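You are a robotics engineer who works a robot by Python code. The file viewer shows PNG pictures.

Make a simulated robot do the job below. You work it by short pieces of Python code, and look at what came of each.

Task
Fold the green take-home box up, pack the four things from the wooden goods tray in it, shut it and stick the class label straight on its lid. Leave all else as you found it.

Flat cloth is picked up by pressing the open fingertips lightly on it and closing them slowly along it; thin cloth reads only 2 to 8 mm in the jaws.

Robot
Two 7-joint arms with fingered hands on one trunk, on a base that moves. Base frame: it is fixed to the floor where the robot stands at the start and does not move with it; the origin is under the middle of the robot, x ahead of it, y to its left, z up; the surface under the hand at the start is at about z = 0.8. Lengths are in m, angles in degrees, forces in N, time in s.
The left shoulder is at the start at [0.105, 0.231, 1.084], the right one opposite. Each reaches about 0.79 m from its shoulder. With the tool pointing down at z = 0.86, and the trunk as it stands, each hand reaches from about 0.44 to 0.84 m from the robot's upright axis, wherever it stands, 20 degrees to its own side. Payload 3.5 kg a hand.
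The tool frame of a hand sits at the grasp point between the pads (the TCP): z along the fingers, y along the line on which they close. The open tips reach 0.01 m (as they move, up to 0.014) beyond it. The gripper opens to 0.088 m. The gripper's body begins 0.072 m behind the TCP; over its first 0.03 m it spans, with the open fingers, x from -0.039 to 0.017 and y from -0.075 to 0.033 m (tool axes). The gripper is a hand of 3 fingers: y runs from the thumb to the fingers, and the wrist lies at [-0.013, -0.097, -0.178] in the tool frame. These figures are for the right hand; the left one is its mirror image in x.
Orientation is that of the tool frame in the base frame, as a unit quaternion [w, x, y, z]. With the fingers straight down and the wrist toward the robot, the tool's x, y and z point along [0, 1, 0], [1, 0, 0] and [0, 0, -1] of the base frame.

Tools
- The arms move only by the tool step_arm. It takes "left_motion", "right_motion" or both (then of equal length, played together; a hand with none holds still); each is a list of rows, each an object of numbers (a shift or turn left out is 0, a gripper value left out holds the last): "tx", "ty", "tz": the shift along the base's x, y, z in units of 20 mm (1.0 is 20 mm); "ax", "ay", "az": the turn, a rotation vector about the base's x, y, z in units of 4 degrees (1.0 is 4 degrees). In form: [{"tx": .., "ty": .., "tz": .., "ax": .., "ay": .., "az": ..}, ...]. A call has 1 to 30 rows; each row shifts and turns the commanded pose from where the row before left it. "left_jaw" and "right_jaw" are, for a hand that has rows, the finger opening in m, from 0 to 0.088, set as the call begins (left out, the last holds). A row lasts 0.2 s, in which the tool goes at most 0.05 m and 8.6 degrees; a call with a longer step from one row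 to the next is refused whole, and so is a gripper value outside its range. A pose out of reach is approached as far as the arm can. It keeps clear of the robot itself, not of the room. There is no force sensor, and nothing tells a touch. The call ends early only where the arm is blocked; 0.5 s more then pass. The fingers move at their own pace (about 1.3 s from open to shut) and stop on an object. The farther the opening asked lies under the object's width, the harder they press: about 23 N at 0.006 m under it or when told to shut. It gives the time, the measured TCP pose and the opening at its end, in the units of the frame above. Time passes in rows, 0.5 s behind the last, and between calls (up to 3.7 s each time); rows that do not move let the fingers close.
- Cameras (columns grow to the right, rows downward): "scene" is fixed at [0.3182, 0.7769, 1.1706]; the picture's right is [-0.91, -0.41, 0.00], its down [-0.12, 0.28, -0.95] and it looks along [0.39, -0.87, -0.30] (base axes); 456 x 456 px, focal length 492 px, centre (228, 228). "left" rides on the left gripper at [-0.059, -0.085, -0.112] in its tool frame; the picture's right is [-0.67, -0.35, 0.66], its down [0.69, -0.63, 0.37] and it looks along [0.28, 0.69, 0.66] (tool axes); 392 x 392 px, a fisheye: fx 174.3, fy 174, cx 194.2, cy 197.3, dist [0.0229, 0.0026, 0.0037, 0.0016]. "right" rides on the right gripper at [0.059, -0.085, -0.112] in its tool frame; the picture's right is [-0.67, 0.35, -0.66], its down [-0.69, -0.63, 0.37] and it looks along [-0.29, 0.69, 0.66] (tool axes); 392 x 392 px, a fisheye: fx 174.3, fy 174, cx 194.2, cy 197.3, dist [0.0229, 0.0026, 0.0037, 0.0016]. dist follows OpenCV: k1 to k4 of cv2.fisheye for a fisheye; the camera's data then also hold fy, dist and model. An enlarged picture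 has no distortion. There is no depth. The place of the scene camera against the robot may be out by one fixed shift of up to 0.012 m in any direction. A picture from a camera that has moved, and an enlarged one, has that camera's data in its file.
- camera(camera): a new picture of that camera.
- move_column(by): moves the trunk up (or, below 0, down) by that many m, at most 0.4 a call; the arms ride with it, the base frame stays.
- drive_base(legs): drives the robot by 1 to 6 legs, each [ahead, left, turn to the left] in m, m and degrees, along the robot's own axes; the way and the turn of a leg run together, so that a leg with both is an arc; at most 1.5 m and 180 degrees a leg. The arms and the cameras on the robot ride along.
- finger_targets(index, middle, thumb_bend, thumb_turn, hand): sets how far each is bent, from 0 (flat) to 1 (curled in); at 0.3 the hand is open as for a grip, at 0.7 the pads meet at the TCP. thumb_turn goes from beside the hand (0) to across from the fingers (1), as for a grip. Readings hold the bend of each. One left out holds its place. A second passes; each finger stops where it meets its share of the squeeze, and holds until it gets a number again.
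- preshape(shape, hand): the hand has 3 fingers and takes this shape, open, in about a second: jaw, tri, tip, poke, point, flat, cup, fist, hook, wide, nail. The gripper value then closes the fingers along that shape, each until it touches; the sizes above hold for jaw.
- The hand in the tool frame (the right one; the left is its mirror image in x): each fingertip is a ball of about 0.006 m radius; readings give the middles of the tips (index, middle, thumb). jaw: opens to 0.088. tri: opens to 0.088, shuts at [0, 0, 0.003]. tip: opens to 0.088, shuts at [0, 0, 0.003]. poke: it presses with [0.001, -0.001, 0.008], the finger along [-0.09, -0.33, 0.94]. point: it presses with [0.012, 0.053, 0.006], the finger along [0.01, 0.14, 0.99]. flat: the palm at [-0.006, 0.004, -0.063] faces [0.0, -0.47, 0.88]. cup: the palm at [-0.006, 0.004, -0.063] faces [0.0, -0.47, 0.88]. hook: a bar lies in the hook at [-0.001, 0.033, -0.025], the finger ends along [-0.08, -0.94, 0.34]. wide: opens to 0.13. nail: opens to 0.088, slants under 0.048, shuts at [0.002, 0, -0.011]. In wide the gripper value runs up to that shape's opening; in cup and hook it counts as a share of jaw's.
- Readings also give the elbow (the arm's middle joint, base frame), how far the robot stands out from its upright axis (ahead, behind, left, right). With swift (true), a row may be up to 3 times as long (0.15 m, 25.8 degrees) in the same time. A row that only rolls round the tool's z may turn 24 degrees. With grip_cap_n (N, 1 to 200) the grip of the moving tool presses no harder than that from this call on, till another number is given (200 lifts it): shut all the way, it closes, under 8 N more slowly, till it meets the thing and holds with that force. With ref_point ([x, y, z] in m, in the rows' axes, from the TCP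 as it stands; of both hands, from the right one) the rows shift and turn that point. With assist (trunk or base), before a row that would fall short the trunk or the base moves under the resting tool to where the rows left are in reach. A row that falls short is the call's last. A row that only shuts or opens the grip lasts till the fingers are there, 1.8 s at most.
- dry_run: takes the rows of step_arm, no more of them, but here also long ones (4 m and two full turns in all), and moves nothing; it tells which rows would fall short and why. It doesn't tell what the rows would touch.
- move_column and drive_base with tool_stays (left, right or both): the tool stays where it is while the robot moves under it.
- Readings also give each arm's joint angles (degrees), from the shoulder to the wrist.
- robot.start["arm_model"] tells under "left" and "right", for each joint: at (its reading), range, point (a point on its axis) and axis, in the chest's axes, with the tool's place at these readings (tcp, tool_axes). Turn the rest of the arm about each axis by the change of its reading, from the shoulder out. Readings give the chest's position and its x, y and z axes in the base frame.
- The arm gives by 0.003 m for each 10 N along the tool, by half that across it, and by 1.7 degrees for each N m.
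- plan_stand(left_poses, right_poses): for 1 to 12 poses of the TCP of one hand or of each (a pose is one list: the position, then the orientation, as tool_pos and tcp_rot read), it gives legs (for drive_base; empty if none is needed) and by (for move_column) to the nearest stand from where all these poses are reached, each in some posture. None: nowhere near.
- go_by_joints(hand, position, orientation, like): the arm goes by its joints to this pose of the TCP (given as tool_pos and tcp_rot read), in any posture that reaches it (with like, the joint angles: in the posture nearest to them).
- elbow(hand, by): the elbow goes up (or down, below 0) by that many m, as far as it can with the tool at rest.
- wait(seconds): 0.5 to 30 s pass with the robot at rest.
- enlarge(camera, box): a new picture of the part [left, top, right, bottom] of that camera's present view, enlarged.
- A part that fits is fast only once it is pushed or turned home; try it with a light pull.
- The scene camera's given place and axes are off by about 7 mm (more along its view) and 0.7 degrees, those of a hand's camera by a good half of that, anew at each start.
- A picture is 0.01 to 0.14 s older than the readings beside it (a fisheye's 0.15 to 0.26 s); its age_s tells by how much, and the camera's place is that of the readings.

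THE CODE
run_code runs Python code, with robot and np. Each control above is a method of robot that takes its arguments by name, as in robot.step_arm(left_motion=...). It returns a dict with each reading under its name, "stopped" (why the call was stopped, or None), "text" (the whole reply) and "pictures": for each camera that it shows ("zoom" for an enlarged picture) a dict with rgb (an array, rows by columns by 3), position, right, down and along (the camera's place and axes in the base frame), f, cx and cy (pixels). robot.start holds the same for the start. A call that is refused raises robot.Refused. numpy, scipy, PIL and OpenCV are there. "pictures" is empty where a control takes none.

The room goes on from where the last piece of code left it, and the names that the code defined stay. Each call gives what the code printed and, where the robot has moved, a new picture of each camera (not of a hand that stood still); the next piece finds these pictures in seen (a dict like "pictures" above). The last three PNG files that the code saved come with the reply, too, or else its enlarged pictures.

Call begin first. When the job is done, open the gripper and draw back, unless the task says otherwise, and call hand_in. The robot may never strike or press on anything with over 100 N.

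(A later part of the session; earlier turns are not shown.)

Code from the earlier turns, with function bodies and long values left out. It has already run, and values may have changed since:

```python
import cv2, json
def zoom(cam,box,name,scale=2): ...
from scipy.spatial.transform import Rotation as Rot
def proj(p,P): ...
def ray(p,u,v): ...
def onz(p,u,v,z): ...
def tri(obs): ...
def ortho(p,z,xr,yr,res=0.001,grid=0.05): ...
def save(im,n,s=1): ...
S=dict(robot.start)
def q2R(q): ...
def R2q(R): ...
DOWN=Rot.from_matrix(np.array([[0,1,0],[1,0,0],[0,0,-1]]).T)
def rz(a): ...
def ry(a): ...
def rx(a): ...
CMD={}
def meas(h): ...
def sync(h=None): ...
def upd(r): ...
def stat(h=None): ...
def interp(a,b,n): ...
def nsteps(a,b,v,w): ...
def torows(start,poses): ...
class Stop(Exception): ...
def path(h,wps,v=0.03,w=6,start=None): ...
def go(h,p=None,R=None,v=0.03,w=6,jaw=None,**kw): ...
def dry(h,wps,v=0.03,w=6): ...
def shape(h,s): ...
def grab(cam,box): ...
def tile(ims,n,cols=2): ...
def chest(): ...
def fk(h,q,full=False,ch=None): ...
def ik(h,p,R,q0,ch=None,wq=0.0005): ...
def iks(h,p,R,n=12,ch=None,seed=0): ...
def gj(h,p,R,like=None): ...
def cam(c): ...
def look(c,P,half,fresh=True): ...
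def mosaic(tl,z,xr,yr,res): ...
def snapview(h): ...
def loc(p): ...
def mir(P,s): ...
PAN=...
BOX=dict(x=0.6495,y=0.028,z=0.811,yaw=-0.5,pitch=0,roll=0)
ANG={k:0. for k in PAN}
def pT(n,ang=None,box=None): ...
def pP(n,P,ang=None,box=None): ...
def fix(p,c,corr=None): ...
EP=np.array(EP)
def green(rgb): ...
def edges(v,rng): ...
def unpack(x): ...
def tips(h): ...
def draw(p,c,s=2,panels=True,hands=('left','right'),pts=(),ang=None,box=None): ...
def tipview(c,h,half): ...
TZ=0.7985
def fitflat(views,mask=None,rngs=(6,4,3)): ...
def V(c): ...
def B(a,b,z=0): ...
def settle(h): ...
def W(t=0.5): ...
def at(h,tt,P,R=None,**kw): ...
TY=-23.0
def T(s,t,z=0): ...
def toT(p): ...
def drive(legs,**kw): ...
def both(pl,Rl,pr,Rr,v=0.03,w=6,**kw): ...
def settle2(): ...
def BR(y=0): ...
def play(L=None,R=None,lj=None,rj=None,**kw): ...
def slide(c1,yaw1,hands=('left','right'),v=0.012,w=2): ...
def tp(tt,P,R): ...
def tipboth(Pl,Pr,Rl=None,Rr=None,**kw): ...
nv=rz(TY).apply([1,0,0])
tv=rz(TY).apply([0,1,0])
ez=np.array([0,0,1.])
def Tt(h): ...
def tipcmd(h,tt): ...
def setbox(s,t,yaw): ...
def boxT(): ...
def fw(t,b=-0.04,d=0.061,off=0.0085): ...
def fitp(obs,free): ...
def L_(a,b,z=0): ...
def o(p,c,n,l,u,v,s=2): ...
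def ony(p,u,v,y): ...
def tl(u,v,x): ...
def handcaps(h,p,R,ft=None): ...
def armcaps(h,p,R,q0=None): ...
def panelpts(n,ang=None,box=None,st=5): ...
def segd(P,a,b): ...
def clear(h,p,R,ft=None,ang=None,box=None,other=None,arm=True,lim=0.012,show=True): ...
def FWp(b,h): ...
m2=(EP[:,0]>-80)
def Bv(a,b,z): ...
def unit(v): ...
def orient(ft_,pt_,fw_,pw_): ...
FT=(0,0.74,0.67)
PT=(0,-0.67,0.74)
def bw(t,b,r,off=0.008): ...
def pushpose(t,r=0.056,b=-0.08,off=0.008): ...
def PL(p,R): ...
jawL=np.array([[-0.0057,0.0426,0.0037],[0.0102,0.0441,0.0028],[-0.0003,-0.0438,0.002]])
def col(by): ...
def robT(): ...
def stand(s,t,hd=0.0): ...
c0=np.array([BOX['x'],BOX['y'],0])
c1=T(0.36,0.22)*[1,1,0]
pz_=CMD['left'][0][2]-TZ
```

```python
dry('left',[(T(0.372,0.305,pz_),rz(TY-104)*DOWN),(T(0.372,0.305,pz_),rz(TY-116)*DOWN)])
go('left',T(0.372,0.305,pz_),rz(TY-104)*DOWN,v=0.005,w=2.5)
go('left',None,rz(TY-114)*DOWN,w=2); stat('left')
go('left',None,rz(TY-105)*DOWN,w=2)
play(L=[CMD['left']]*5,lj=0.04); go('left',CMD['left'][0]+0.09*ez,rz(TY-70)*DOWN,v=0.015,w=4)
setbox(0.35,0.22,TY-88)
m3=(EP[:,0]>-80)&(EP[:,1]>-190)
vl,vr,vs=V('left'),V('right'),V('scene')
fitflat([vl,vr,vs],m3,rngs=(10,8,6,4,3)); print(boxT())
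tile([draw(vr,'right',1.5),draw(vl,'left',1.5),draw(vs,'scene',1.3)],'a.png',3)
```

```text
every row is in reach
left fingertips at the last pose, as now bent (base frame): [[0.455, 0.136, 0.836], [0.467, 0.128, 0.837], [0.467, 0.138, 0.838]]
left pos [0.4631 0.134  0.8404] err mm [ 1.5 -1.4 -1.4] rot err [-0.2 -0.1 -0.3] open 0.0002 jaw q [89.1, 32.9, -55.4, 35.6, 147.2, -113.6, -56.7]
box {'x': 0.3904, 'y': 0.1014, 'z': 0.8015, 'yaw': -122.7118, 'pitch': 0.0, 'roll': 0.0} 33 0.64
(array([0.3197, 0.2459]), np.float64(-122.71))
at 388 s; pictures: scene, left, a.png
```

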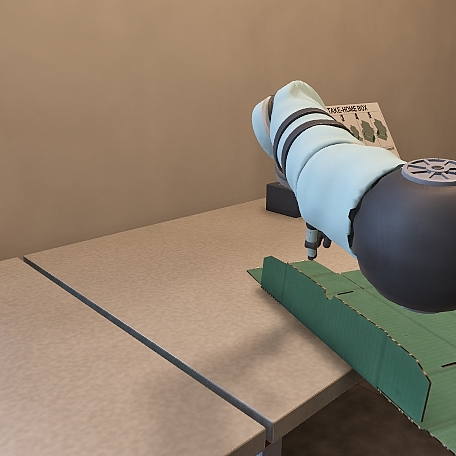

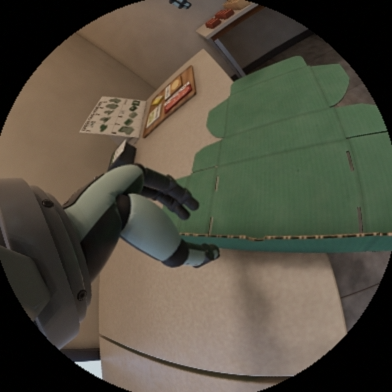

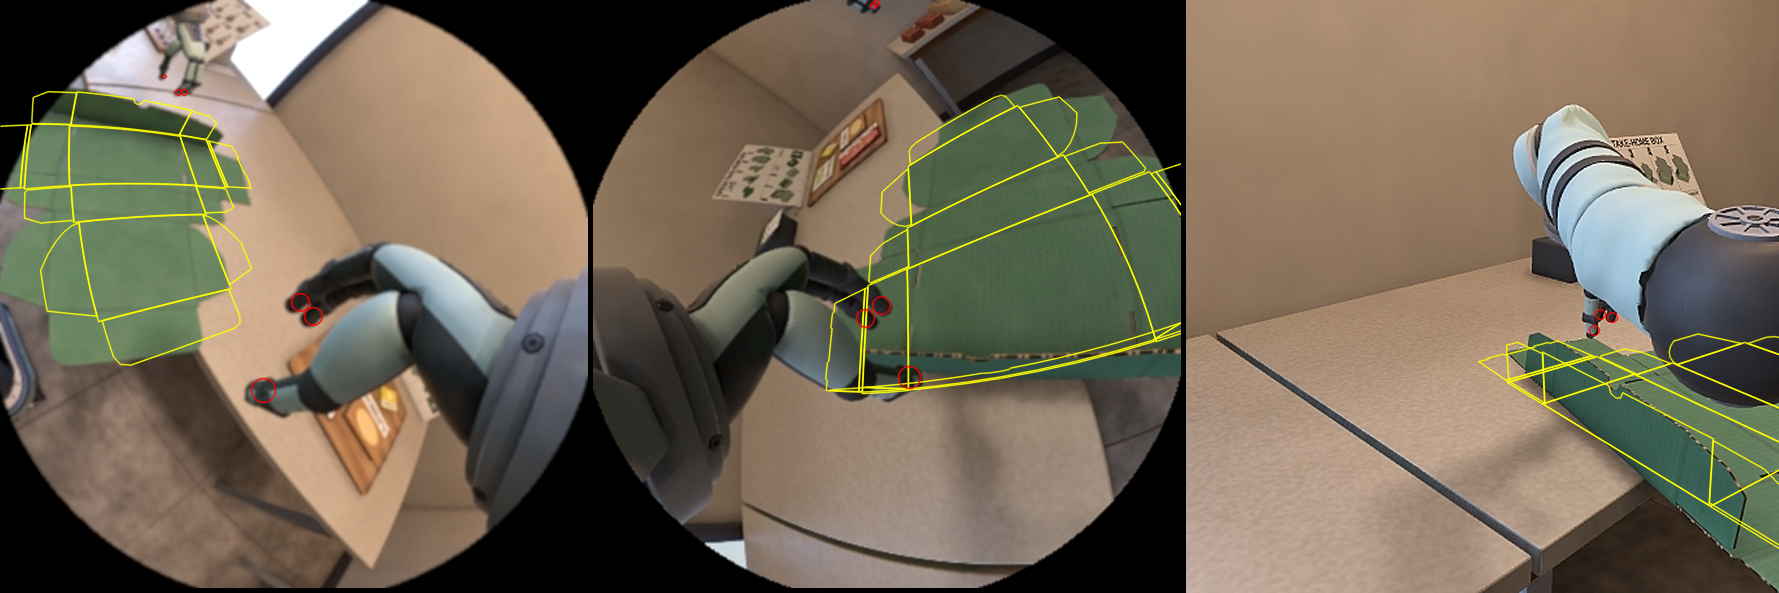

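```python
za=grab('scene',[236,236,456,456]); zl_=grab('left',[170,40,392,262])
tile([cv2.resize(za['rgb'],(912,912),interpolation=cv2.INTER_CUBIC),cv2.resize(vl['rgb'][20:324,88:392],(912,912),interpolation=cv2.INTER_CUBIC)],'a.png')
```

```text
at 388 s; pictures: a.png
```

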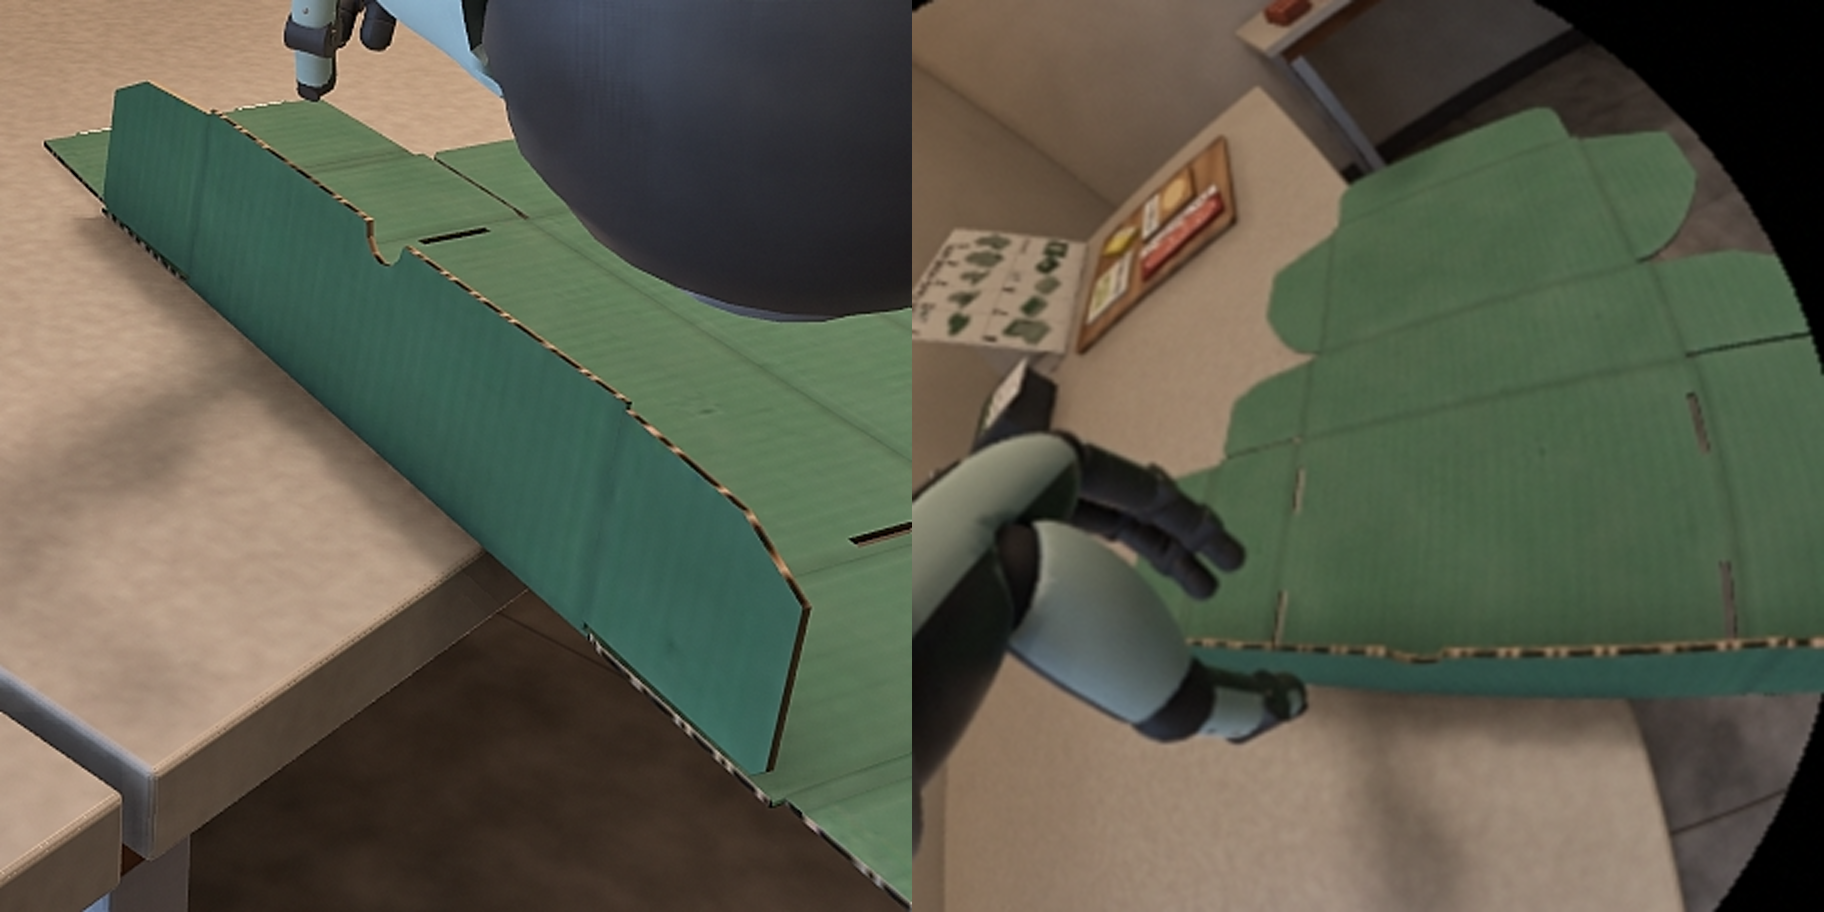

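```python
def ol(p,c,n,l,u,v,s,off): return (p,c,n,L_(*l),((u+.5)/s-.5+off[0],(v+.5)/s-.5+off[1]))
ob=[o(za,'scene','innerL',(-72.8,274),44,141),o(za,'scene','innerL',(72.8,274),322,100),o(za,'scene','base',(79.5,122.5),528,218),o(za,'scene','front',(-150.5,120,-3),211,113),o(za,'scene','front',(-150.5,10,-3),367,219),o(za,'scene','front',(-150.5,-10,-3),407,249),o(za,'scene','front',(-150.5,-120,-3),626,403),o(za,'scene','sideR',(-79.5,-195.7),770,800),o(za,'scene','feR',(-134.2,-194.6,-3),804,605)]
ob+=[ol(vl,'left',n,l,u,v,3,(88,20)) for n,l,u,v in [('base',(79.5,-122.5),775,355),('lid',(307,-112.5),657,137),('lid',(152.2,112.5),400,355),('base',(79.5,122.5),387,439)]]
fitp(ob,['x','y','z','yaw','pitch','roll','front']); print(boxT())
def cog():
    tot=0;m=0
    for n in PAN:
        poly=np.array(PAN[n][3],np.float32); M_=cv2.moments(poly); A=abs(M_['m00']); c=pP(n,(M_['m10']/M_['m00'],M_['m01']/M_['m00'])); tot+=A; m=m+A*c
    return m/tot,tot
print(toT(cog()[0]),cog()[1]); stat('left'); print(vs['age_s'],za['age_s'])
d=np.abs(grab('scene',[236,236,456,456])['rgb'].astype(int)-za['rgb']).mean(); print(d)
```

```text
{'x': 0.3905, 'y': 0.0983, 'z': 0.7999, 'yaw': -134.1779, 'pitch': -0.0123, 'roll': 0.1219, 'front': 95.8885} res mm [1.1 2.  2.9 0.7 2.5 1.2 1.2 2.7 1.  1.7 1.9 4.3 2.4]
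(array([0.321 , 0.2431]), -134.18)
[0.29053071 0.16446265 0.00577739] 199128.7251805588
left pos [0.462  0.1343 0.93  ] err mm [ 0.4 -1.1 -1.8] rot err [ 0.1 -0.3 -0.1] open 0.0398 jaw q [88.9, 53.9, -57.1, 74.3, 127.3, -79.9, -10.9]
0.084 0.084
0.798226377346876
at 388 s; pictures: 539_zoom.png
```

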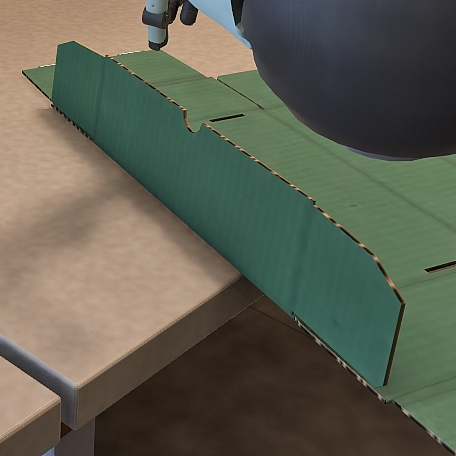

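```python
BOX.update(z=0.8015,pitch=0,roll=0); fitp(ob,['x','y','yaw','front'])
go('left',FWp(0.035,0.045)+0.06*ez,BR(3),jaw=0.05); settle('left')
go('left',FWp(0.035,0.042),v=0.012); stat('left')
save(draw(V('left'),'left',2),'a.png')
play(L=[CMD['left']]*6,lj=0.0); print(S['left_fingertips'])
pz_=CMD['left'][0][2]-TZ; print(toT(CMD['left'][0]))
go('left',T(0.392,0.305,pz_),rz(TY-82)*DOWN,v=0.005,w=2)
setbox(0.357,0.222,TY-95)
vl,vr,vs=V('left'),V('right'),V('scene')
tile([draw(vr,'right',1.5),draw(vl,'left',1.5),draw(vs,'scene',1.3)],'b.png',3)
```

```text
{'x': 0.3904, 'y': 0.1001, 'yaw': -134.134, 'front': 95.9308} res mm [0.7 2.6 3.3 0.2 1.7 1.5 0.4 3.3 1.7 0.9 3.1 4.4 2.3]
left pos [0.4672 0.1293 0.8423] err mm [0.1 0.4 0.6] rot err [-0.  -0.4 -0.1] open 0.0482 jaw q [87.7, 33.6, -52.0, 38.4, 142.2, -109.4, -52.3]
[[-0.0048, 0.0013, 0.0032], [0.0116, 0.0021, 0.0027], [0.0008, -0.008, 0.0017]]
[0.37961259 0.30118861 0.04322845]
at 399 s; pictures: scene, left, a.png, b.png
```

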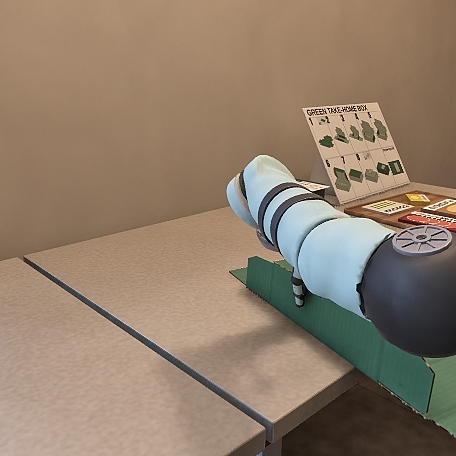

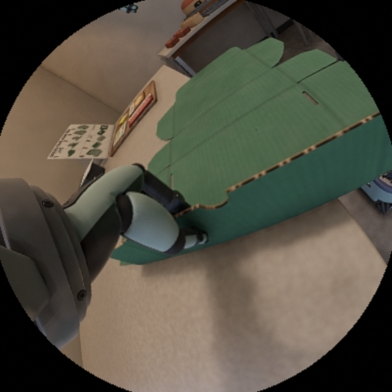

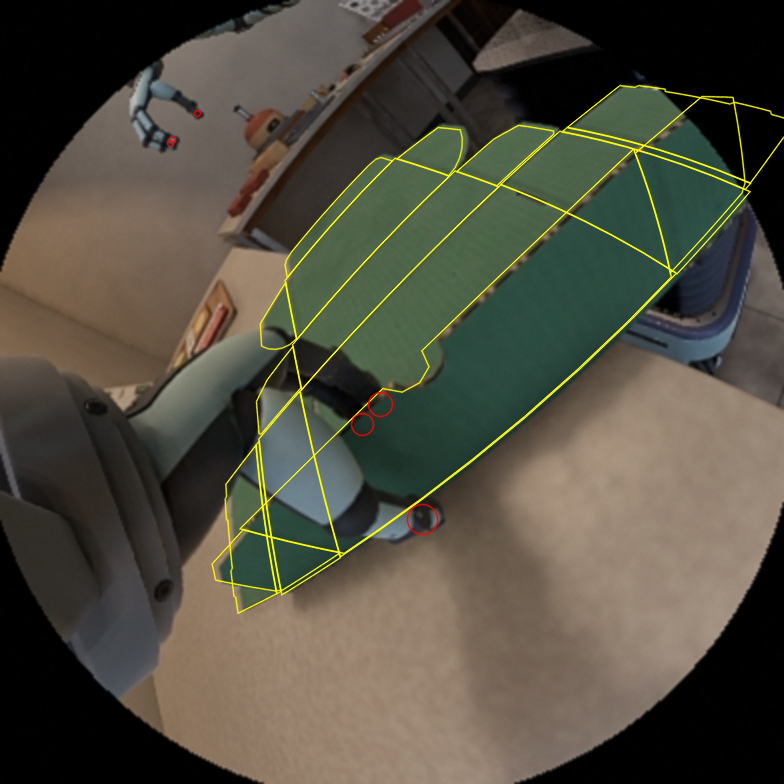

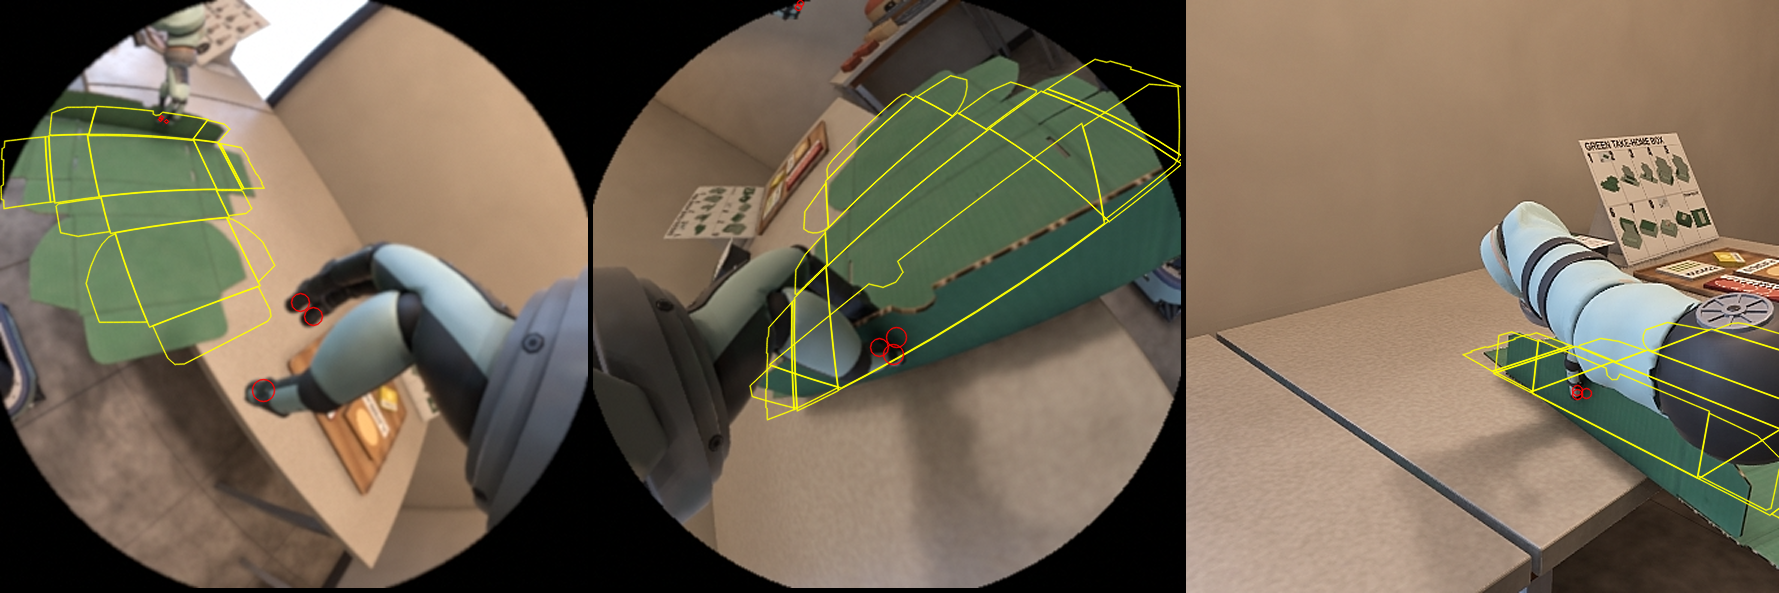

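```python
def pivot(yaw,b=0.035,h=0.042):
    BOX['yaw']=yaw; d=meas('left')[0]-FWp(b,h); BOX['x']+=d[0]; BOX['y']+=d[1]
pivot(TY-106); m4=(EP[:,0]>80)
fitflat([vr],m3,rngs=(8,6,4,3)); print(boxT())
shape('right','point'); W(0.5); tir=np.array(S['right_fingertips'][0])
Rr=rz(TY+55)*DOWN
P1=B(0.335,-0.135,-0.006); print(toT(P1))
dry('right',[(tp(tir,P1+0.08*ez,Rr),Rr),(tp(tir,P1,Rr),Rr),(tp(tir,T(0.245,-0.11,-0.006),Rr),Rr)])
clear('right',tp(tir,P1,Rr),Rr);
save(draw(vr,'right',2),'a.png')
```

```text
box {'x': 0.3965, 'y': 0.0977, 'z': 0.8015, 'yaw': -128.8615, 'pitch': 0.0, 'roll': 0.0} 84 0.39
(array([0.3268, 0.2448]), np.float64(-128.86))
right point [0.27, 0.98, 0.97, 0.61] [[0.0114, 0.0549, -0.002], [-0.0077, -0.006, -0.0467], [0.0157, 0.0284, -0.0229]] 0.0
[ 0.10538614 -0.04051353 -0.006     ]
every row is in reach
right fingertips at the last pose, as now bent (base frame): [[0.182, -0.197, 0.792], [0.144, -0.244, 0.84], [0.159, -0.208, 0.815]]
right ik 0.00 [35, 105, -52, 141, 81, -25, 7] []
at 401 s; pictures: scene, right, a.png
```

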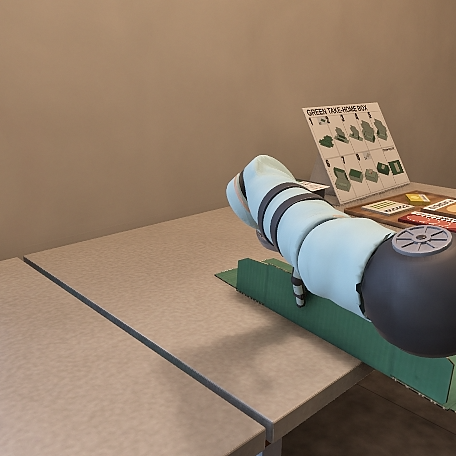

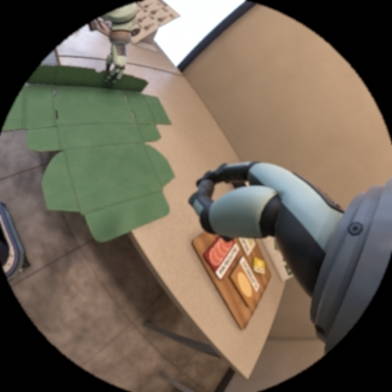

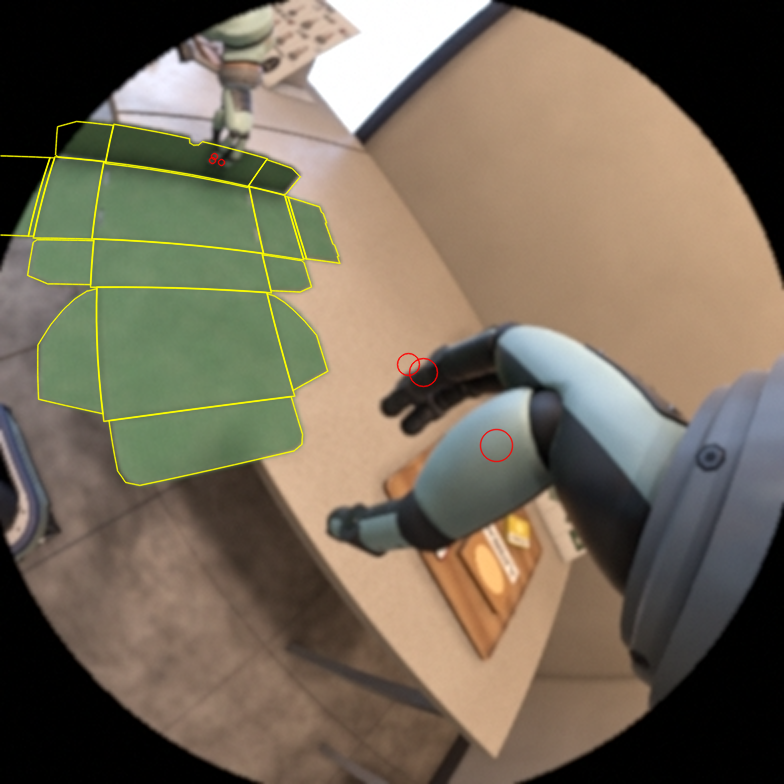

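```python
at('right',tir,P1+0.07*ez-0.0*nv,Rr); settle('right')
at('right',tir,P1,v=0.015)
both(None,rz(TY-90)*DOWN,tp(tir,T(0.244,-0.105,-0.006),Rr),Rr,v=0.008,w=1)
at('right',tir,T(0.22,-0.105,-0.006),v=0.01); at('right',tir,T(0.20,-0.12,0.15),v=0.02)
pivot(TY-90)
play(L=[CMD['left']]*5,lj=0.04); go('left',CMD['left'][0]+0.07*ez,v=0.015)
vl,vr,vs=V('left'),V('right'),V('scene')
fitflat([vl,vr,vs],m3,rngs=(8,6,4,3)); print(boxT())
tile([draw(vr,'right',1.5),draw(vl,'left',1.5),draw(vs,'scene',1.3)],'b.png',3)
```

```text
box {'x': 0.4139, 'y': 0.0741, 'z': 0.8015, 'yaw': -112.1917, 'pitch': 0.0, 'roll': 0.0} 141 0.27
(array([0.3521, 0.2299]), np.float64(-112.19))
at 416 s; pictures: scene, right, left, b.png
```

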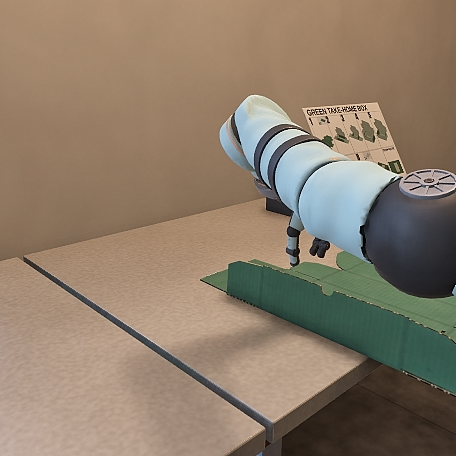

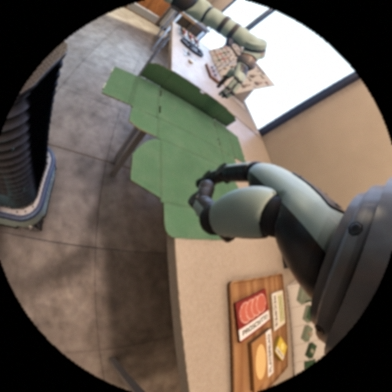

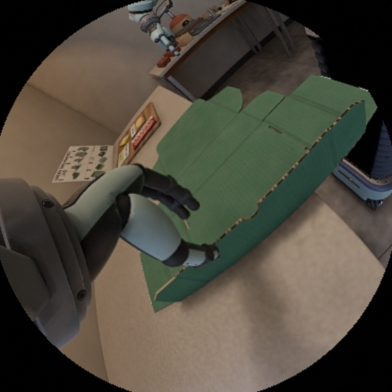

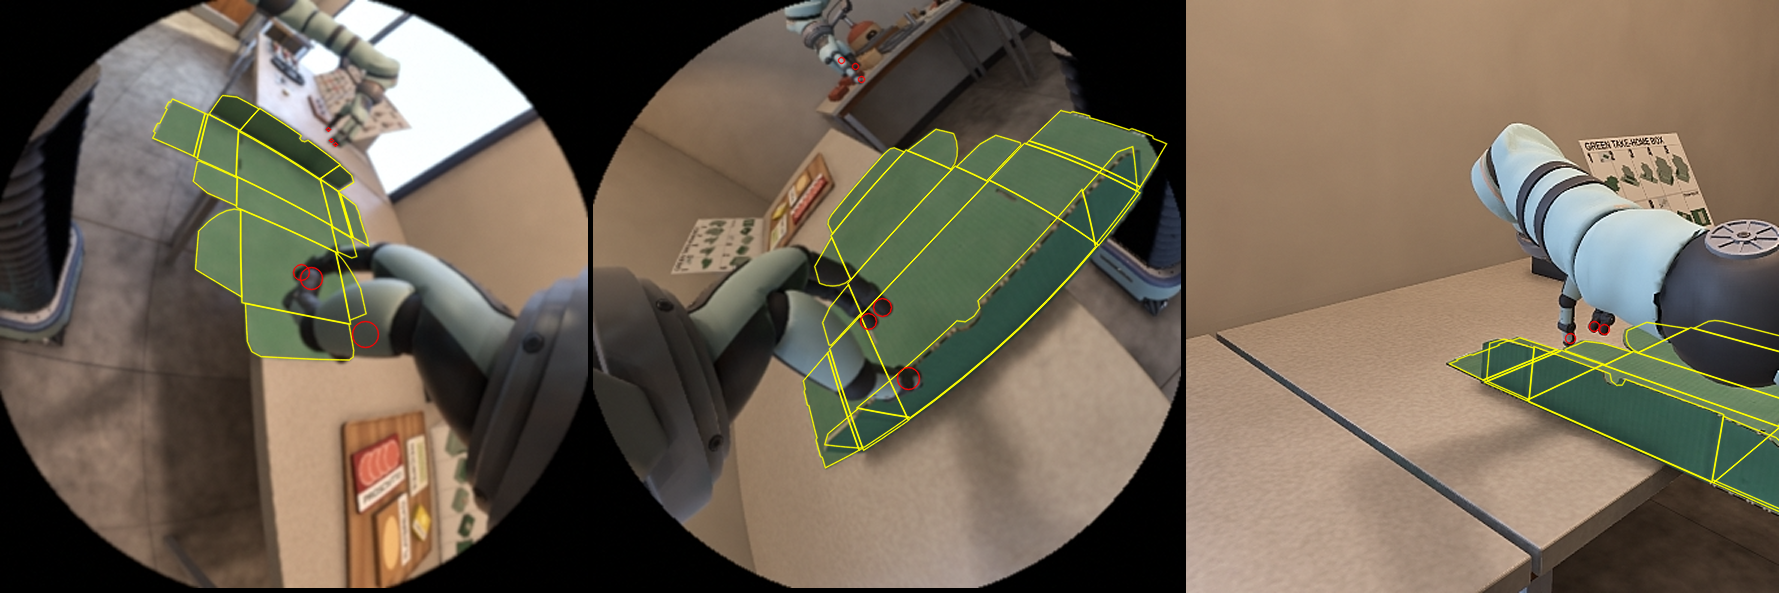

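```python
ANG['front']=95
both(T(0.25,0.36,0.2),rz(TY-60)*DOWN,T(0.22,-0.1,0.2),rz(TY+20)*DOWN)
stand(-0.39,0.22)
shape('right','flat'); W(0.7); upd(robot.finger_targets(index=0.15,middle=0.15,hand='right')); W(0.5); sync()
padR=np.array(S['right_fingertips']); tipF=padR[:2].mean(0); print(padR)
KT=[0,30,60,90,120,148]
def pushpose(t,off=0.008,r=None,b=None):
    r=np.interp(t,KT,[0.08,0.08,0.07,0.06,0.058,0.056]) if r is None else r
    b=np.interp(t,KT,[-0.097,-0.092,-0.06,-0.04,-0.04,-0.04]) if b is None else b
    lead=np.radians(np.interp(t,KT,[15,15,18,20,20,20])); rad=np.radians(np.interp(t,KT,[0,0,5,10,10,5])); roll=np.radians(np.interp(t,KT,[15,35,60,90,120,148]))
    tt=np.radians(t); nin=np.array([-np.sin(tt),0,np.cos(tt)]); rh=np.array([np.cos(tt),0,np.sin(tt)])
    f=Bv(*(np.array([0,1,0])+np.tan(lead)*nin-np.tan(rad)*rh)); pn=Bv(-np.sin(roll),0,np.cos(roll))
    R=orient(FT,PT,f,pn); return tp(tipF,bw(t,b,r,off),R),R
tipJ=jawL[:2].mean(0)
RH=rz(TY-65)*ry(-4)*DOWN; PH=tp(tipJ,B(0.045,-0.045,0.01),RH)
print('L',iks('left',PH,RH,8)[:3])
for t in KT:
    x_=pushpose(t); sol=iks('right',x_[0],x_[1],10); print(t,[s for s in sol if s[0]>8][:4])
    C=clear('right',x_[0],x_[1],padR,dict(ANG,back=t),arm=False); clear('left',PH,RH,jawL,dict(ANG,back=t),other=C)
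```

```text
None [-0.2726, 0.3523, -23.3]
robot T (array([-0.389,  0.218]), -0.3)
right flat [0.04, 0.03, 0.34, 0.27] [[0.0101, 0.0782, -0.018], [-0.0097, 0.0843, -0.0124], [0.0366, 0.0466, -0.0386]] 0.0806
[[ 0.0074  0.0674 -0.0076]
 [-0.009   0.0711 -0.0022]
 [ 0.0341  0.048  -0.0405]]
L [(46, [81.0, 23.0, -46.0, 48.0, -117.0, 68.0, 125.0], [0.19, 0.43, 0.98]), (15, [75.0, 12.0, -17.0, 48.0, -149.0, 84.0, 115.0], [0.16, 0.41, 0.94]), (3, [116.0, 20.0, -144.0, 48.0, 17.0, 40.0, 90.0], [0.18, 0.38, 1.12])]
0 [(40, [28.0, 17.0, -34.0, 79.0, -102.0, -54.0, -49.0], [-0.22, 0.0, 0.78]), (14, [86.0, 25.0, -133.0, 80.0, 94.0, 141.0, 80.0], [-0.02, -0.04, 0.97])]
right ik 0.00  [(-1, 'idx2', 'lid'), (0, 'mid2', 'back'), (0, 'mid2', 'lid'), (5, 'idx2', 'dustR'), (8, 'mid2', 'dustR'), (9, 'idx2', 'back'), (12, 'mid2', 'table'), (12, 'th2', 'dustR')]
left ik 0.00 [87, 27, -62, 49, 113, -60, -20] [(-5, 'th2', 'base'), (0, 'idx2', 'base'), (1, 'mid2', 'base'), (3, 'idx2', 'table'), (4, 'mid2', 'table'), (4, 'th2', 'table')]
30 [(47, [28.0, 24.0, -32.0, 90.0, -102.0, -36.0, -74.0], [-0.23, -0.03, 0.79]), (9, [95.0, 31.0, -138.0, 91.0, 97.0, 131.0, 70.0], [-0.02, -0.06, 1.02])]
right ik 0.00  [(-1, 'mid2', 'back'), (-1, 'mid2', 'lid'), (1, 'idx2', 'lid'), (10, 'idx2', 'back'), (10, 'idx2', 'dustR'), (10, 'mid2', 'dustR')]
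left ik 0.00 [87, 27, -62, 49, 113, -60, -20] [(-5, 'th2', 'base'), (0, 'idx2', 'base'), (1, 'mid2', 'base'), (3, 'idx2', 'table'), (4, 'mid2', 'table'), (4, 'th2', 'table')]
60 [(41, [31.0, 24.0, -23.0, 93.0, -80.0, -4.0, -131.0], [-0.21, -0.04, 0.8]), (36, [31.0, 23.0, -22.0, 93.0, -77.0, -3.0, -136.0], [-0.21, -0.03, 0.8]), (23, [27.0, -0.0, 1.0, 93.0, 85.0, -26.0, 51.0], [-0.2, 0.08, 0.77])]
right ik 0.00  [(-2, 'mid2', 'back'), (1, 'idx2', 'lid'), (3, 'idx2', 'back'), (4, 'mid2', 'lid')]
left ik 0.00 [87, 27, -62, 49, 113, -60, -20] [(-5, 'th2', 'base'), (0, 'idx2', 'base'), (1, 'mid2', 'base'), (3, 'idx2', 'table'), (4, 'mid2', 'table'), (4, 'th2', 'table')]
90 [(46, [87.0, 53.0, -99.0, 98.0, -25.0, -46.0, -123.0], [-0.09, -0.14, 1.04])]
right ik 0.00  [(-2, 'mid2', 'back'), (2, 'idx2', 'back'), (2, 'idx2', 'lid')]
left ik 0.00 [87, 27, -62, 49, 113, -60, -20] [(-5, 'th2', 'base'), (0, 'idx2', 'base'), (1, 'mid2', 'base'), (3, 'idx2', 'table'), (4, 'mid2', 'table'), (4, 'th2', 'table')]
120 []
right ik 0.00  [(-2, 'mid2', 'back'), (2, 'idx2', 'back'), (3, 'idx2', 'lid')]
left ik 0.00 [87, 27, -62, 49, 113, -60, -20] [(-7, 'palm', 'lid'), (-5, 'th2', 'base'), (-4, 'idx1', 'back'), (-4, 'idx1', 'lid'), (-3, 'idx2', 'back'), (-3, 'mid1', 'back'), (-2, 'mid2', 'back'), (0, 'idx2', 'base'), (0, 'mid1', 'lid')]
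148 []
right ik 0.00  [(-2, 'mid2', 'back'), (2, 'idx2', 'back'), (5, 'idx2', 'lid')]
left ik 0.00 [87, 27, -62, 49, 113, -60, -20] [(-13, 'idx1', 'other-idx2'), (-12, 'idx2', 'other-mid2'), (-10, 'idx1', 'other-mid2'), (-10, 'mid2', 'other-mid2'), (-10, 'palm', 'other-th2'), (-10, 'th1', 'lid'), (-6, 'idx2', 'back'), (-6, 'mid2', 'back'), (-5, 'flange', 'lid')]
at 423 s; pictures: scene, right, left
```

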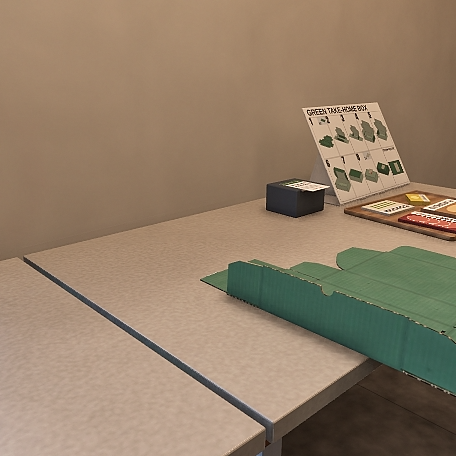

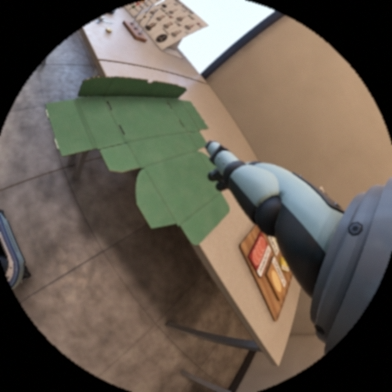

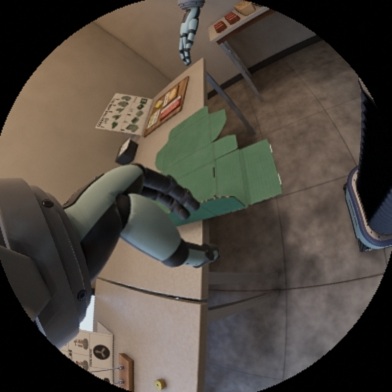

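```python
def mkpush(rolls,leads,rads):
    KT=[0,30,60,90,110]
    def pp(t,off=0.008,r=None,b=None):
        r=np.interp(t,KT,[0.08,0.08,0.07,0.06,0.058]) if r is None else r
        b=np.interp(t,KT,[-0.097,-0.092,-0.06,-0.045,-0.04]) if b is None else b
        lead=np.radians(np.interp(t,KT,leads)); rad=np.radians(np.interp(t,KT,rads)); roll=np.radians(np.interp(t,KT,rolls))
        tt=np.radians(t); nin=np.array([-np.sin(tt),0,np.cos(tt)]); rh=np.array([np.cos(tt),0,np.sin(tt)])
        f=Bv(*(np.array([0,1,0])+np.tan(lead)*nin-np.tan(rad)*rh)); pn=Bv(-np.sin(roll),0,np.cos(roll))
        R=orient(FT,PT,f,pn); return tp(tipF,bw(t,b,r,off),R),R
    return pp
for rolls,leads,rads in [([10,25,45,65,80],[15,15,20,25,25],[0,-10,-10,-5,0]),([10,30,60,85,100],[15,25,35,45,45],[0,-10,-15,-15,-10])]:
    pp=mkpush(rolls,leads,rads); q=np.array([28,17,-34,79,-102,-54,-49.]); print()
    for t in range(0,111,10):
        p,R=pp(t); q,e=ik('right',p,R,q)
        if t%20==0 or t==110: print(t,np.round(q).astype(int).tolist(),round(e,2),np.round(toT(fk('right',q,True)[2][5]),2),np.round(toT(fk('right',q,True)[2][3]),2),end=' '); clear('right',p,R,padR,dict(ANG,back=t),arm=False,lim=0.006)
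```

```text
0 [28, 17, -34, 79, -102, -55, -44] 0.0 [ 0.03  0.08 -0.09] [-0.2  -0.08 -0.02] right ik 0.00  [(0, 'idx2', 'lid'), (0, 'mid2', 'back'), (0, 'mid2', 'lid'), (6, 'idx2', 'dustR')]
20 [28, 17, -32, 83, -101, -51, -59] 0.0 [ 0.04  0.08 -0.06] [-0.2  -0.08 -0.02] right ik 0.00  [(-2, 'mid2', 'back'), (-2, 'mid2', 'lid'), (1, 'idx2', 'lid')]
40 [32, 20, -34, 82, -104, -48, -67] 0.0 [ 0.05  0.07 -0.05] [-0.18 -0.09 -0.01] right ik 0.00  [(-3, 'mid2', 'back'), (-2, 'mid2', 'lid'), (3, 'idx2', 'lid')]
60 [38, 26, -38, 81, -107, -40, -71] 0.0 [ 0.08  0.05 -0.04] [-0.15 -0.11  0.02] right ik 0.00  [(-3, 'mid2', 'back'), (3, 'mid2', 'lid'), (4, 'idx2', 'back'), (4, 'idx2', 'lid')]
80 [41, 32, -40, 86, -107, -23, -83] 0.0 [0.09 0.03 0.  ] [-0.13 -0.14  0.04] right ik 0.00  [(-5, 'mid2', 'back'), (5, 'idx2', 'back'), (5, 'idx2', 'lid')]
100 [37, 22, -21, 91, -134, 14, -94] 0.0 [0.1  0.04 0.05] [-0.15 -0.1   0.01] right ik 0.00  [(-4, 'mid2', 'back'), (5, 'idx2', 'back')]
110 [38, 18, -18, 94, -152, 29, -92] 0.0 [0.1  0.05 0.08] [-0.14 -0.08  0.01] right ik 0.00  [(-6, 'mid2', 'back'), (6, 'idx2', 'back')]

0 [28, 17, -34, 79, -102, -55, -44] 0.0 [ 0.03  0.08 -0.09] [-0.2  -0.08 -0.02] right ik 0.00  [(0, 'idx2', 'lid'), (0, 'mid2', 'back'), (0, 'mid2', 'lid'), (6, 'idx2', 'dustR')]
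20 [31, 19, -35, 75, -108, -59, -49] 0.0 [ 0.05  0.07 -0.09] [-0.18 -0.09 -0.01] right ik 0.00  [(-2, 'mid2', 'back'), (-2, 'mid2', 'lid'), (1, 'idx2', 'lid')]
40 [37, 24, -40, 70, -115, -61, -52] 0.0 [ 0.08  0.04 -0.09] [-0.15 -0.1   0.01] right ik 0.00  [(-2, 'mid2', 'back'), (-1, 'mid2', 'lid'), (2, 'idx2', 'lid')]
60 [45, 30, -47, 64, -124, -58, -56] 0.0 [ 0.12  0.01 -0.07] [-0.12 -0.12  0.04] right ik 0.00  [(-2, 'mid2', 'back'), (2, 'idx2', 'lid'), (3, 'idx2', 'back'), (3, 'mid2', 'lid')]
80 [54, 40, -57, 67, -133, -48, -54] 0.0 [ 0.14 -0.03 -0.02] [-0.09 -0.16  0.09] right ik 0.00  [(-3, 'mid2', 'back'), (3, 'idx2', 'back'), (3, 'idx2', 'lid')]
100 [65, 49, -69, 75, -140, -32, -50] 0.0 [ 0.16 -0.03  0.04] [-0.06 -0.18  0.15] right ik 0.00  [(-4, 'mid2', 'back'), (4, 'idx2', 'back'), (5, 'idx2', 'lid')]
110 [72, 53, -76, 80, -142, -20, -48] 0.0 [ 0.16 -0.02  0.08] [-0.05 -0.18  0.19] right ik 0.00  [(-4, 'mid2', 'back'), (4, 'idx2', 'back'), (6, 'idx2', 'lid')]
at 423 s; pictures: none, as the robot has not moved
```

```python
p0,R0=pp(0,off=0.02)
pre=p0-0.12*nv-0.15*tv+0.22*ez
q,e=ik('right',pre,R0,np.array([28,17,-34,79,-102,-54,-49.])); print(np.round(q),e,toT(pre))
gj('right',pre,R0,q); stat('right')
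dry('right',[(pre-0.22*ez,R0),(p0-0.10*nv,R0),(p0,R0)]+[pp(t) for t in (0,20,40,60,80,100,110)])
fitflat([V('left'),V('scene')],m3,rngs=(6,4,3)); print(boxT())
```

```text
[  5.  56. -13. 138. -51. -51. -77.] 0.0002053661763281887 [ 0.07798014 -0.07247294  0.2368204 ]
Traceback (most recent call last):
  File "code67", line 5, in <module>
    gj('right',pre,R0,q); stat('right')
    ~~^^^^^^^^^^^^^^^^^^
  File "code8", line 5, in gj
    r=upd(robot.go_by_joints(**a)); CMD[h]=(np.array(p,float),R)
          ~~~~~~~~~~~~~~~~~~^^^^^
Refused: it found no way there; nothing moved
at 423 s; pictures: scene
```

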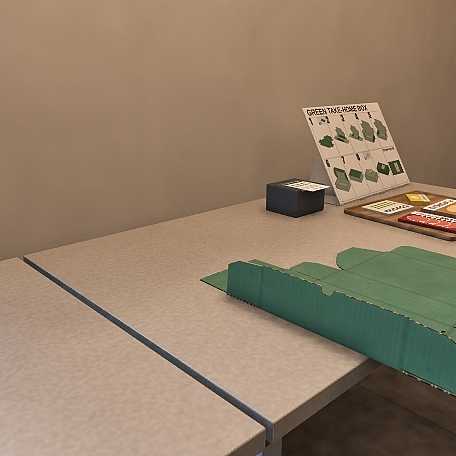

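```python
def fkR(h,q):
    P,Rm=fk(h,q); return P,Rot.from_matrix(Rm)
def jpath(h,q1,n=8,q0=None):
    q0=np.array(S[h+'_joint angles'] if q0 is None else q0,float); out=[]
    for f in np.linspace(0,1,n+1)[1:]:
        q=q0+(np.array(q1)-q0)*f; P,R=fkR(h,q); out.append((q,P,R))
    return out
def showj(h,J):
    for q,P,R in J:
        pts=fk(h,q,True)[2]; print(np.round(q).astype(int).tolist(),'tcp',np.round(toT(P),2),'wr',np.round(toT(pts[5]),2),'el',np.round(toT(pts[3]),2),end=' '); clear(h,P,R,arm=False,lim=0.04)
qt,e=ik('right',p0-0.13*nv-0.17*tv+0.10*ez,R0,np.array([28,30,-34,100,-102,-54,-49.])); print(qt,e)
J=jpath('right',qt,6); showj('right',J)
```

```text
[ -0.24456918  51.71237827 -23.01421539 120.37222152 -83.8050083
 -55.91067308 -45.28761275] 0.0009279637464305297
[5, 126, 3, 121, 94, -36, 15] tcp [ 0.11 -0.15  0.16] wr [-0.   -0.15  0.33] el [-0.24 -0.26  0.43] right ik 0.00  []
[4, 111, -2, 121, 58, -40, 3] tcp [ 0.13 -0.22  0.13] wr [-0.01 -0.19  0.26] el [-0.26 -0.3   0.36] right ik 0.00  []
[3, 96, -8, 121, 23, -44, -9] tcp [ 0.15 -0.26  0.1 ] wr [-0.03 -0.2   0.19] el [-0.27 -0.32  0.28] right ik 0.00  []
[2, 81, -13, 121, -13, -48, -21] tcp [ 0.14 -0.24  0.09] wr [-0.05 -0.19  0.11] el [-0.29 -0.32  0.21] right ik 0.00  []
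[1, 67, -18, 121, -48, -52, -33] tcp [ 0.12 -0.18  0.1 ] wr [-0.07 -0.15  0.05] el [-0.31 -0.29  0.13] right ik 0.00  []
[0, 52, -23, 120, -84, -56, -45] tcp [ 0.07 -0.09  0.12] wr [-0.1  -0.09  0.  ] el [-0.33 -0.25  0.07] right ik 0.00  []
at 423 s; pictures: none, as the robot has not moved
```

```python
def hops(h,J):
    for q,P,R in J: gj(h,P,R,q)
    sync(h); stat(h)
hops('right',J[1::2])
p0,R0=pp(0,off=0.022)
W1=p0-0.13*nv-0.17*tv; 
dry('right',[(W1,R0),(p0-0.08*nv,R0),(p0,R0)]+[pp(t) for t in (0,20,40,60,80,100,110)])
for x_ in [W1+0.05*ez,W1,(W1+p0-0.08*nv)/2,p0-0.08*nv,p0]: clear('right',x_,R0,lim=0.03)
fitflat([V('left'),V('scene')],m3,rngs=(6,4,3)); print(boxT())
```

```text
Traceback (most recent call last):
  File "code69", line 5, in <module>
    hops('right',J[1::2])
    ~~~~^^^^^^^^^^^^^^^^^
  File "code69", line 3, in hops
    for q,P,R in J: gj(h,P,R,q)
                    ~~^^^^^^^^^
  File "code8", line 5, in gj
    r=upd(robot.go_by_joints(**a)); CMD[h]=(np.array(p,float),R)
          ~~~~~~~~~~~~~~~~~~^^^^^
Refused: it found no way there; nothing moved
at 427 s; pictures: scene, right
```

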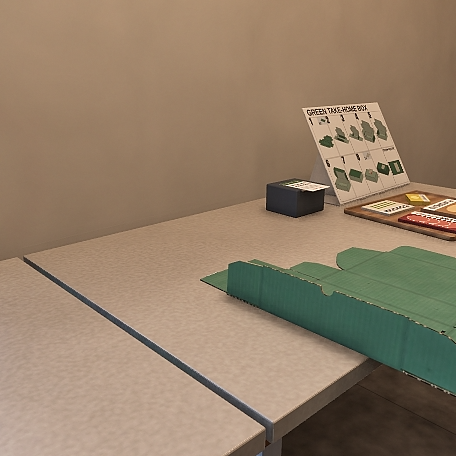

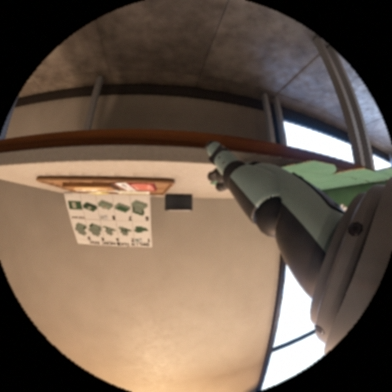

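```python
sync(); stat('right')
p0,R0=pp(0,off=0.022); W1=p0-0.13*nv-0.17*tv
dry('right',[(J[-1][1],J[-1][2])])
dry('right',[(W1,R0),(p0-0.08*nv,R0),(p0,R0)]+[pp(t) for t in (0,20,40,60,80,100,110)])
for t in (0,20,40,60,80,100): print(t,robot.plan_stand(right_poses=[PL(*pp(t))])['text'].replace('\n',' '))
```

```text
right pos [ 0.0372 -0.2801  0.8941] err mm [0. 0. 0.] rot err [0. 0. 0.] open 0.0314 fingers q [0.6, 81.4, -12.0, 121.5, -12.8, -48.4, -21.0]
every row is in reach
right fingertips at the last pose, as now bent (base frame): [[0.073, -0.148, 0.88], [0.084, -0.135, 0.879], [0.031, -0.162, 0.864]]
every row is in reach
right fingertips at the last pose, as now bent (base frame): [[0.35, 0.028, 0.865], [0.354, 0.028, 0.848], [0.324, 0.008, 0.897]]
0 legs: [] by: -0.1
20 legs: [] by: -0.1
40 legs: [] by: -0.1
60 legs: [] by: -0.1
80 legs: [] by: -0.1
100 legs: [] by: -0.1
at 427 s; pictures: scene
```

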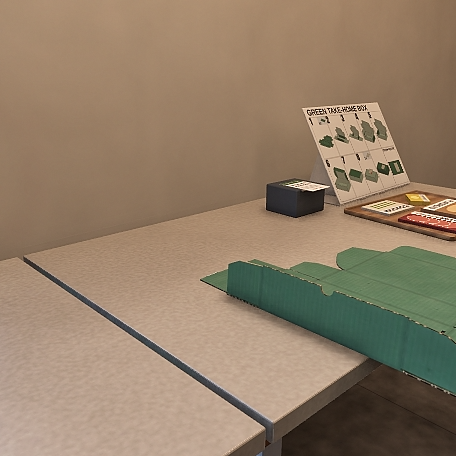

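```python
go('right',J[-1][1],J[-1][2]); go('right',W1,R0); settle('right'); stat('right')
fitflat([V('left'),V('scene')],m3,rngs=(6,4,3)); print(boxT())
RH=rz(TY-70)*ry(-6)*DOWN
go('left',tp(tipJ,B(0.048,-0.045,0.11),RH),RH,jaw=0.07); go('left',tp(tipJ,B(0.048,-0.045,0.03),RH),v=0.015); settle('left')
jawL=np.array(S['left_fingertips']); tipJ=jawL[:2].mean(0)
go('left',tp(tipJ,B(0.048,-0.045,0.004),RH),v=0.006); stat('left'); print(tips('left')[:,2])
p0,R0=pp(0,off=0.022)
go('right',p0-0.08*nv,R0); settle('right'); go('right',p0,R0,v=0.012); stat('right'); print(toT(tips('right')))
tile([draw(V('right'),'right',1.75),draw(V('left'),'left',1.75)],'a.png')
```

```text
right pos [ 0.0269 -0.1121  0.8131] err mm [ 0.5 -0.4 -0.2] rot err [-0.   0.  -0.1] open 0.0314 fingers q [10.1, 51.9, -44.0, 100.3, -83.2, -78.4, -27.0]
box {'x': 0.4143, 'y': 0.0731, 'z': 0.8015, 'yaw': -111.9579, 'pitch': 0.0, 'roll': 0.0} 160 0.26
(array([0.3528, 0.2292]), np.float64(-111.96))
left pos [0.3537 0.0846 0.815 ] err mm [-1.8 -2.1 13.5] rot err [ 1.2 -0.3  0. ] open 0.0716 jaw q [85.6, 21.9, -51.0, 40.7, 111.8, -68.2, -27.7]
[0.81498862 0.81533528 0.80922059]
right pos [ 0.2147 -0.0089  0.8152] err mm [ 1.5 -1.1  1.9] rot err [-0.2 -0.2  0.3] open 0.0314 fingers q [35.8, 25.3, -49.9, 76.5, -81.6, -70.1, -41.5]
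[[ 0.25757337  0.06053848 -0.01847615]
 [ 0.26371815  0.07709098 -0.01821869]
 [ 0.2247373   0.03144917 -0.03420081]]
at 443 s; pictures: scene, right, left, a.png
```

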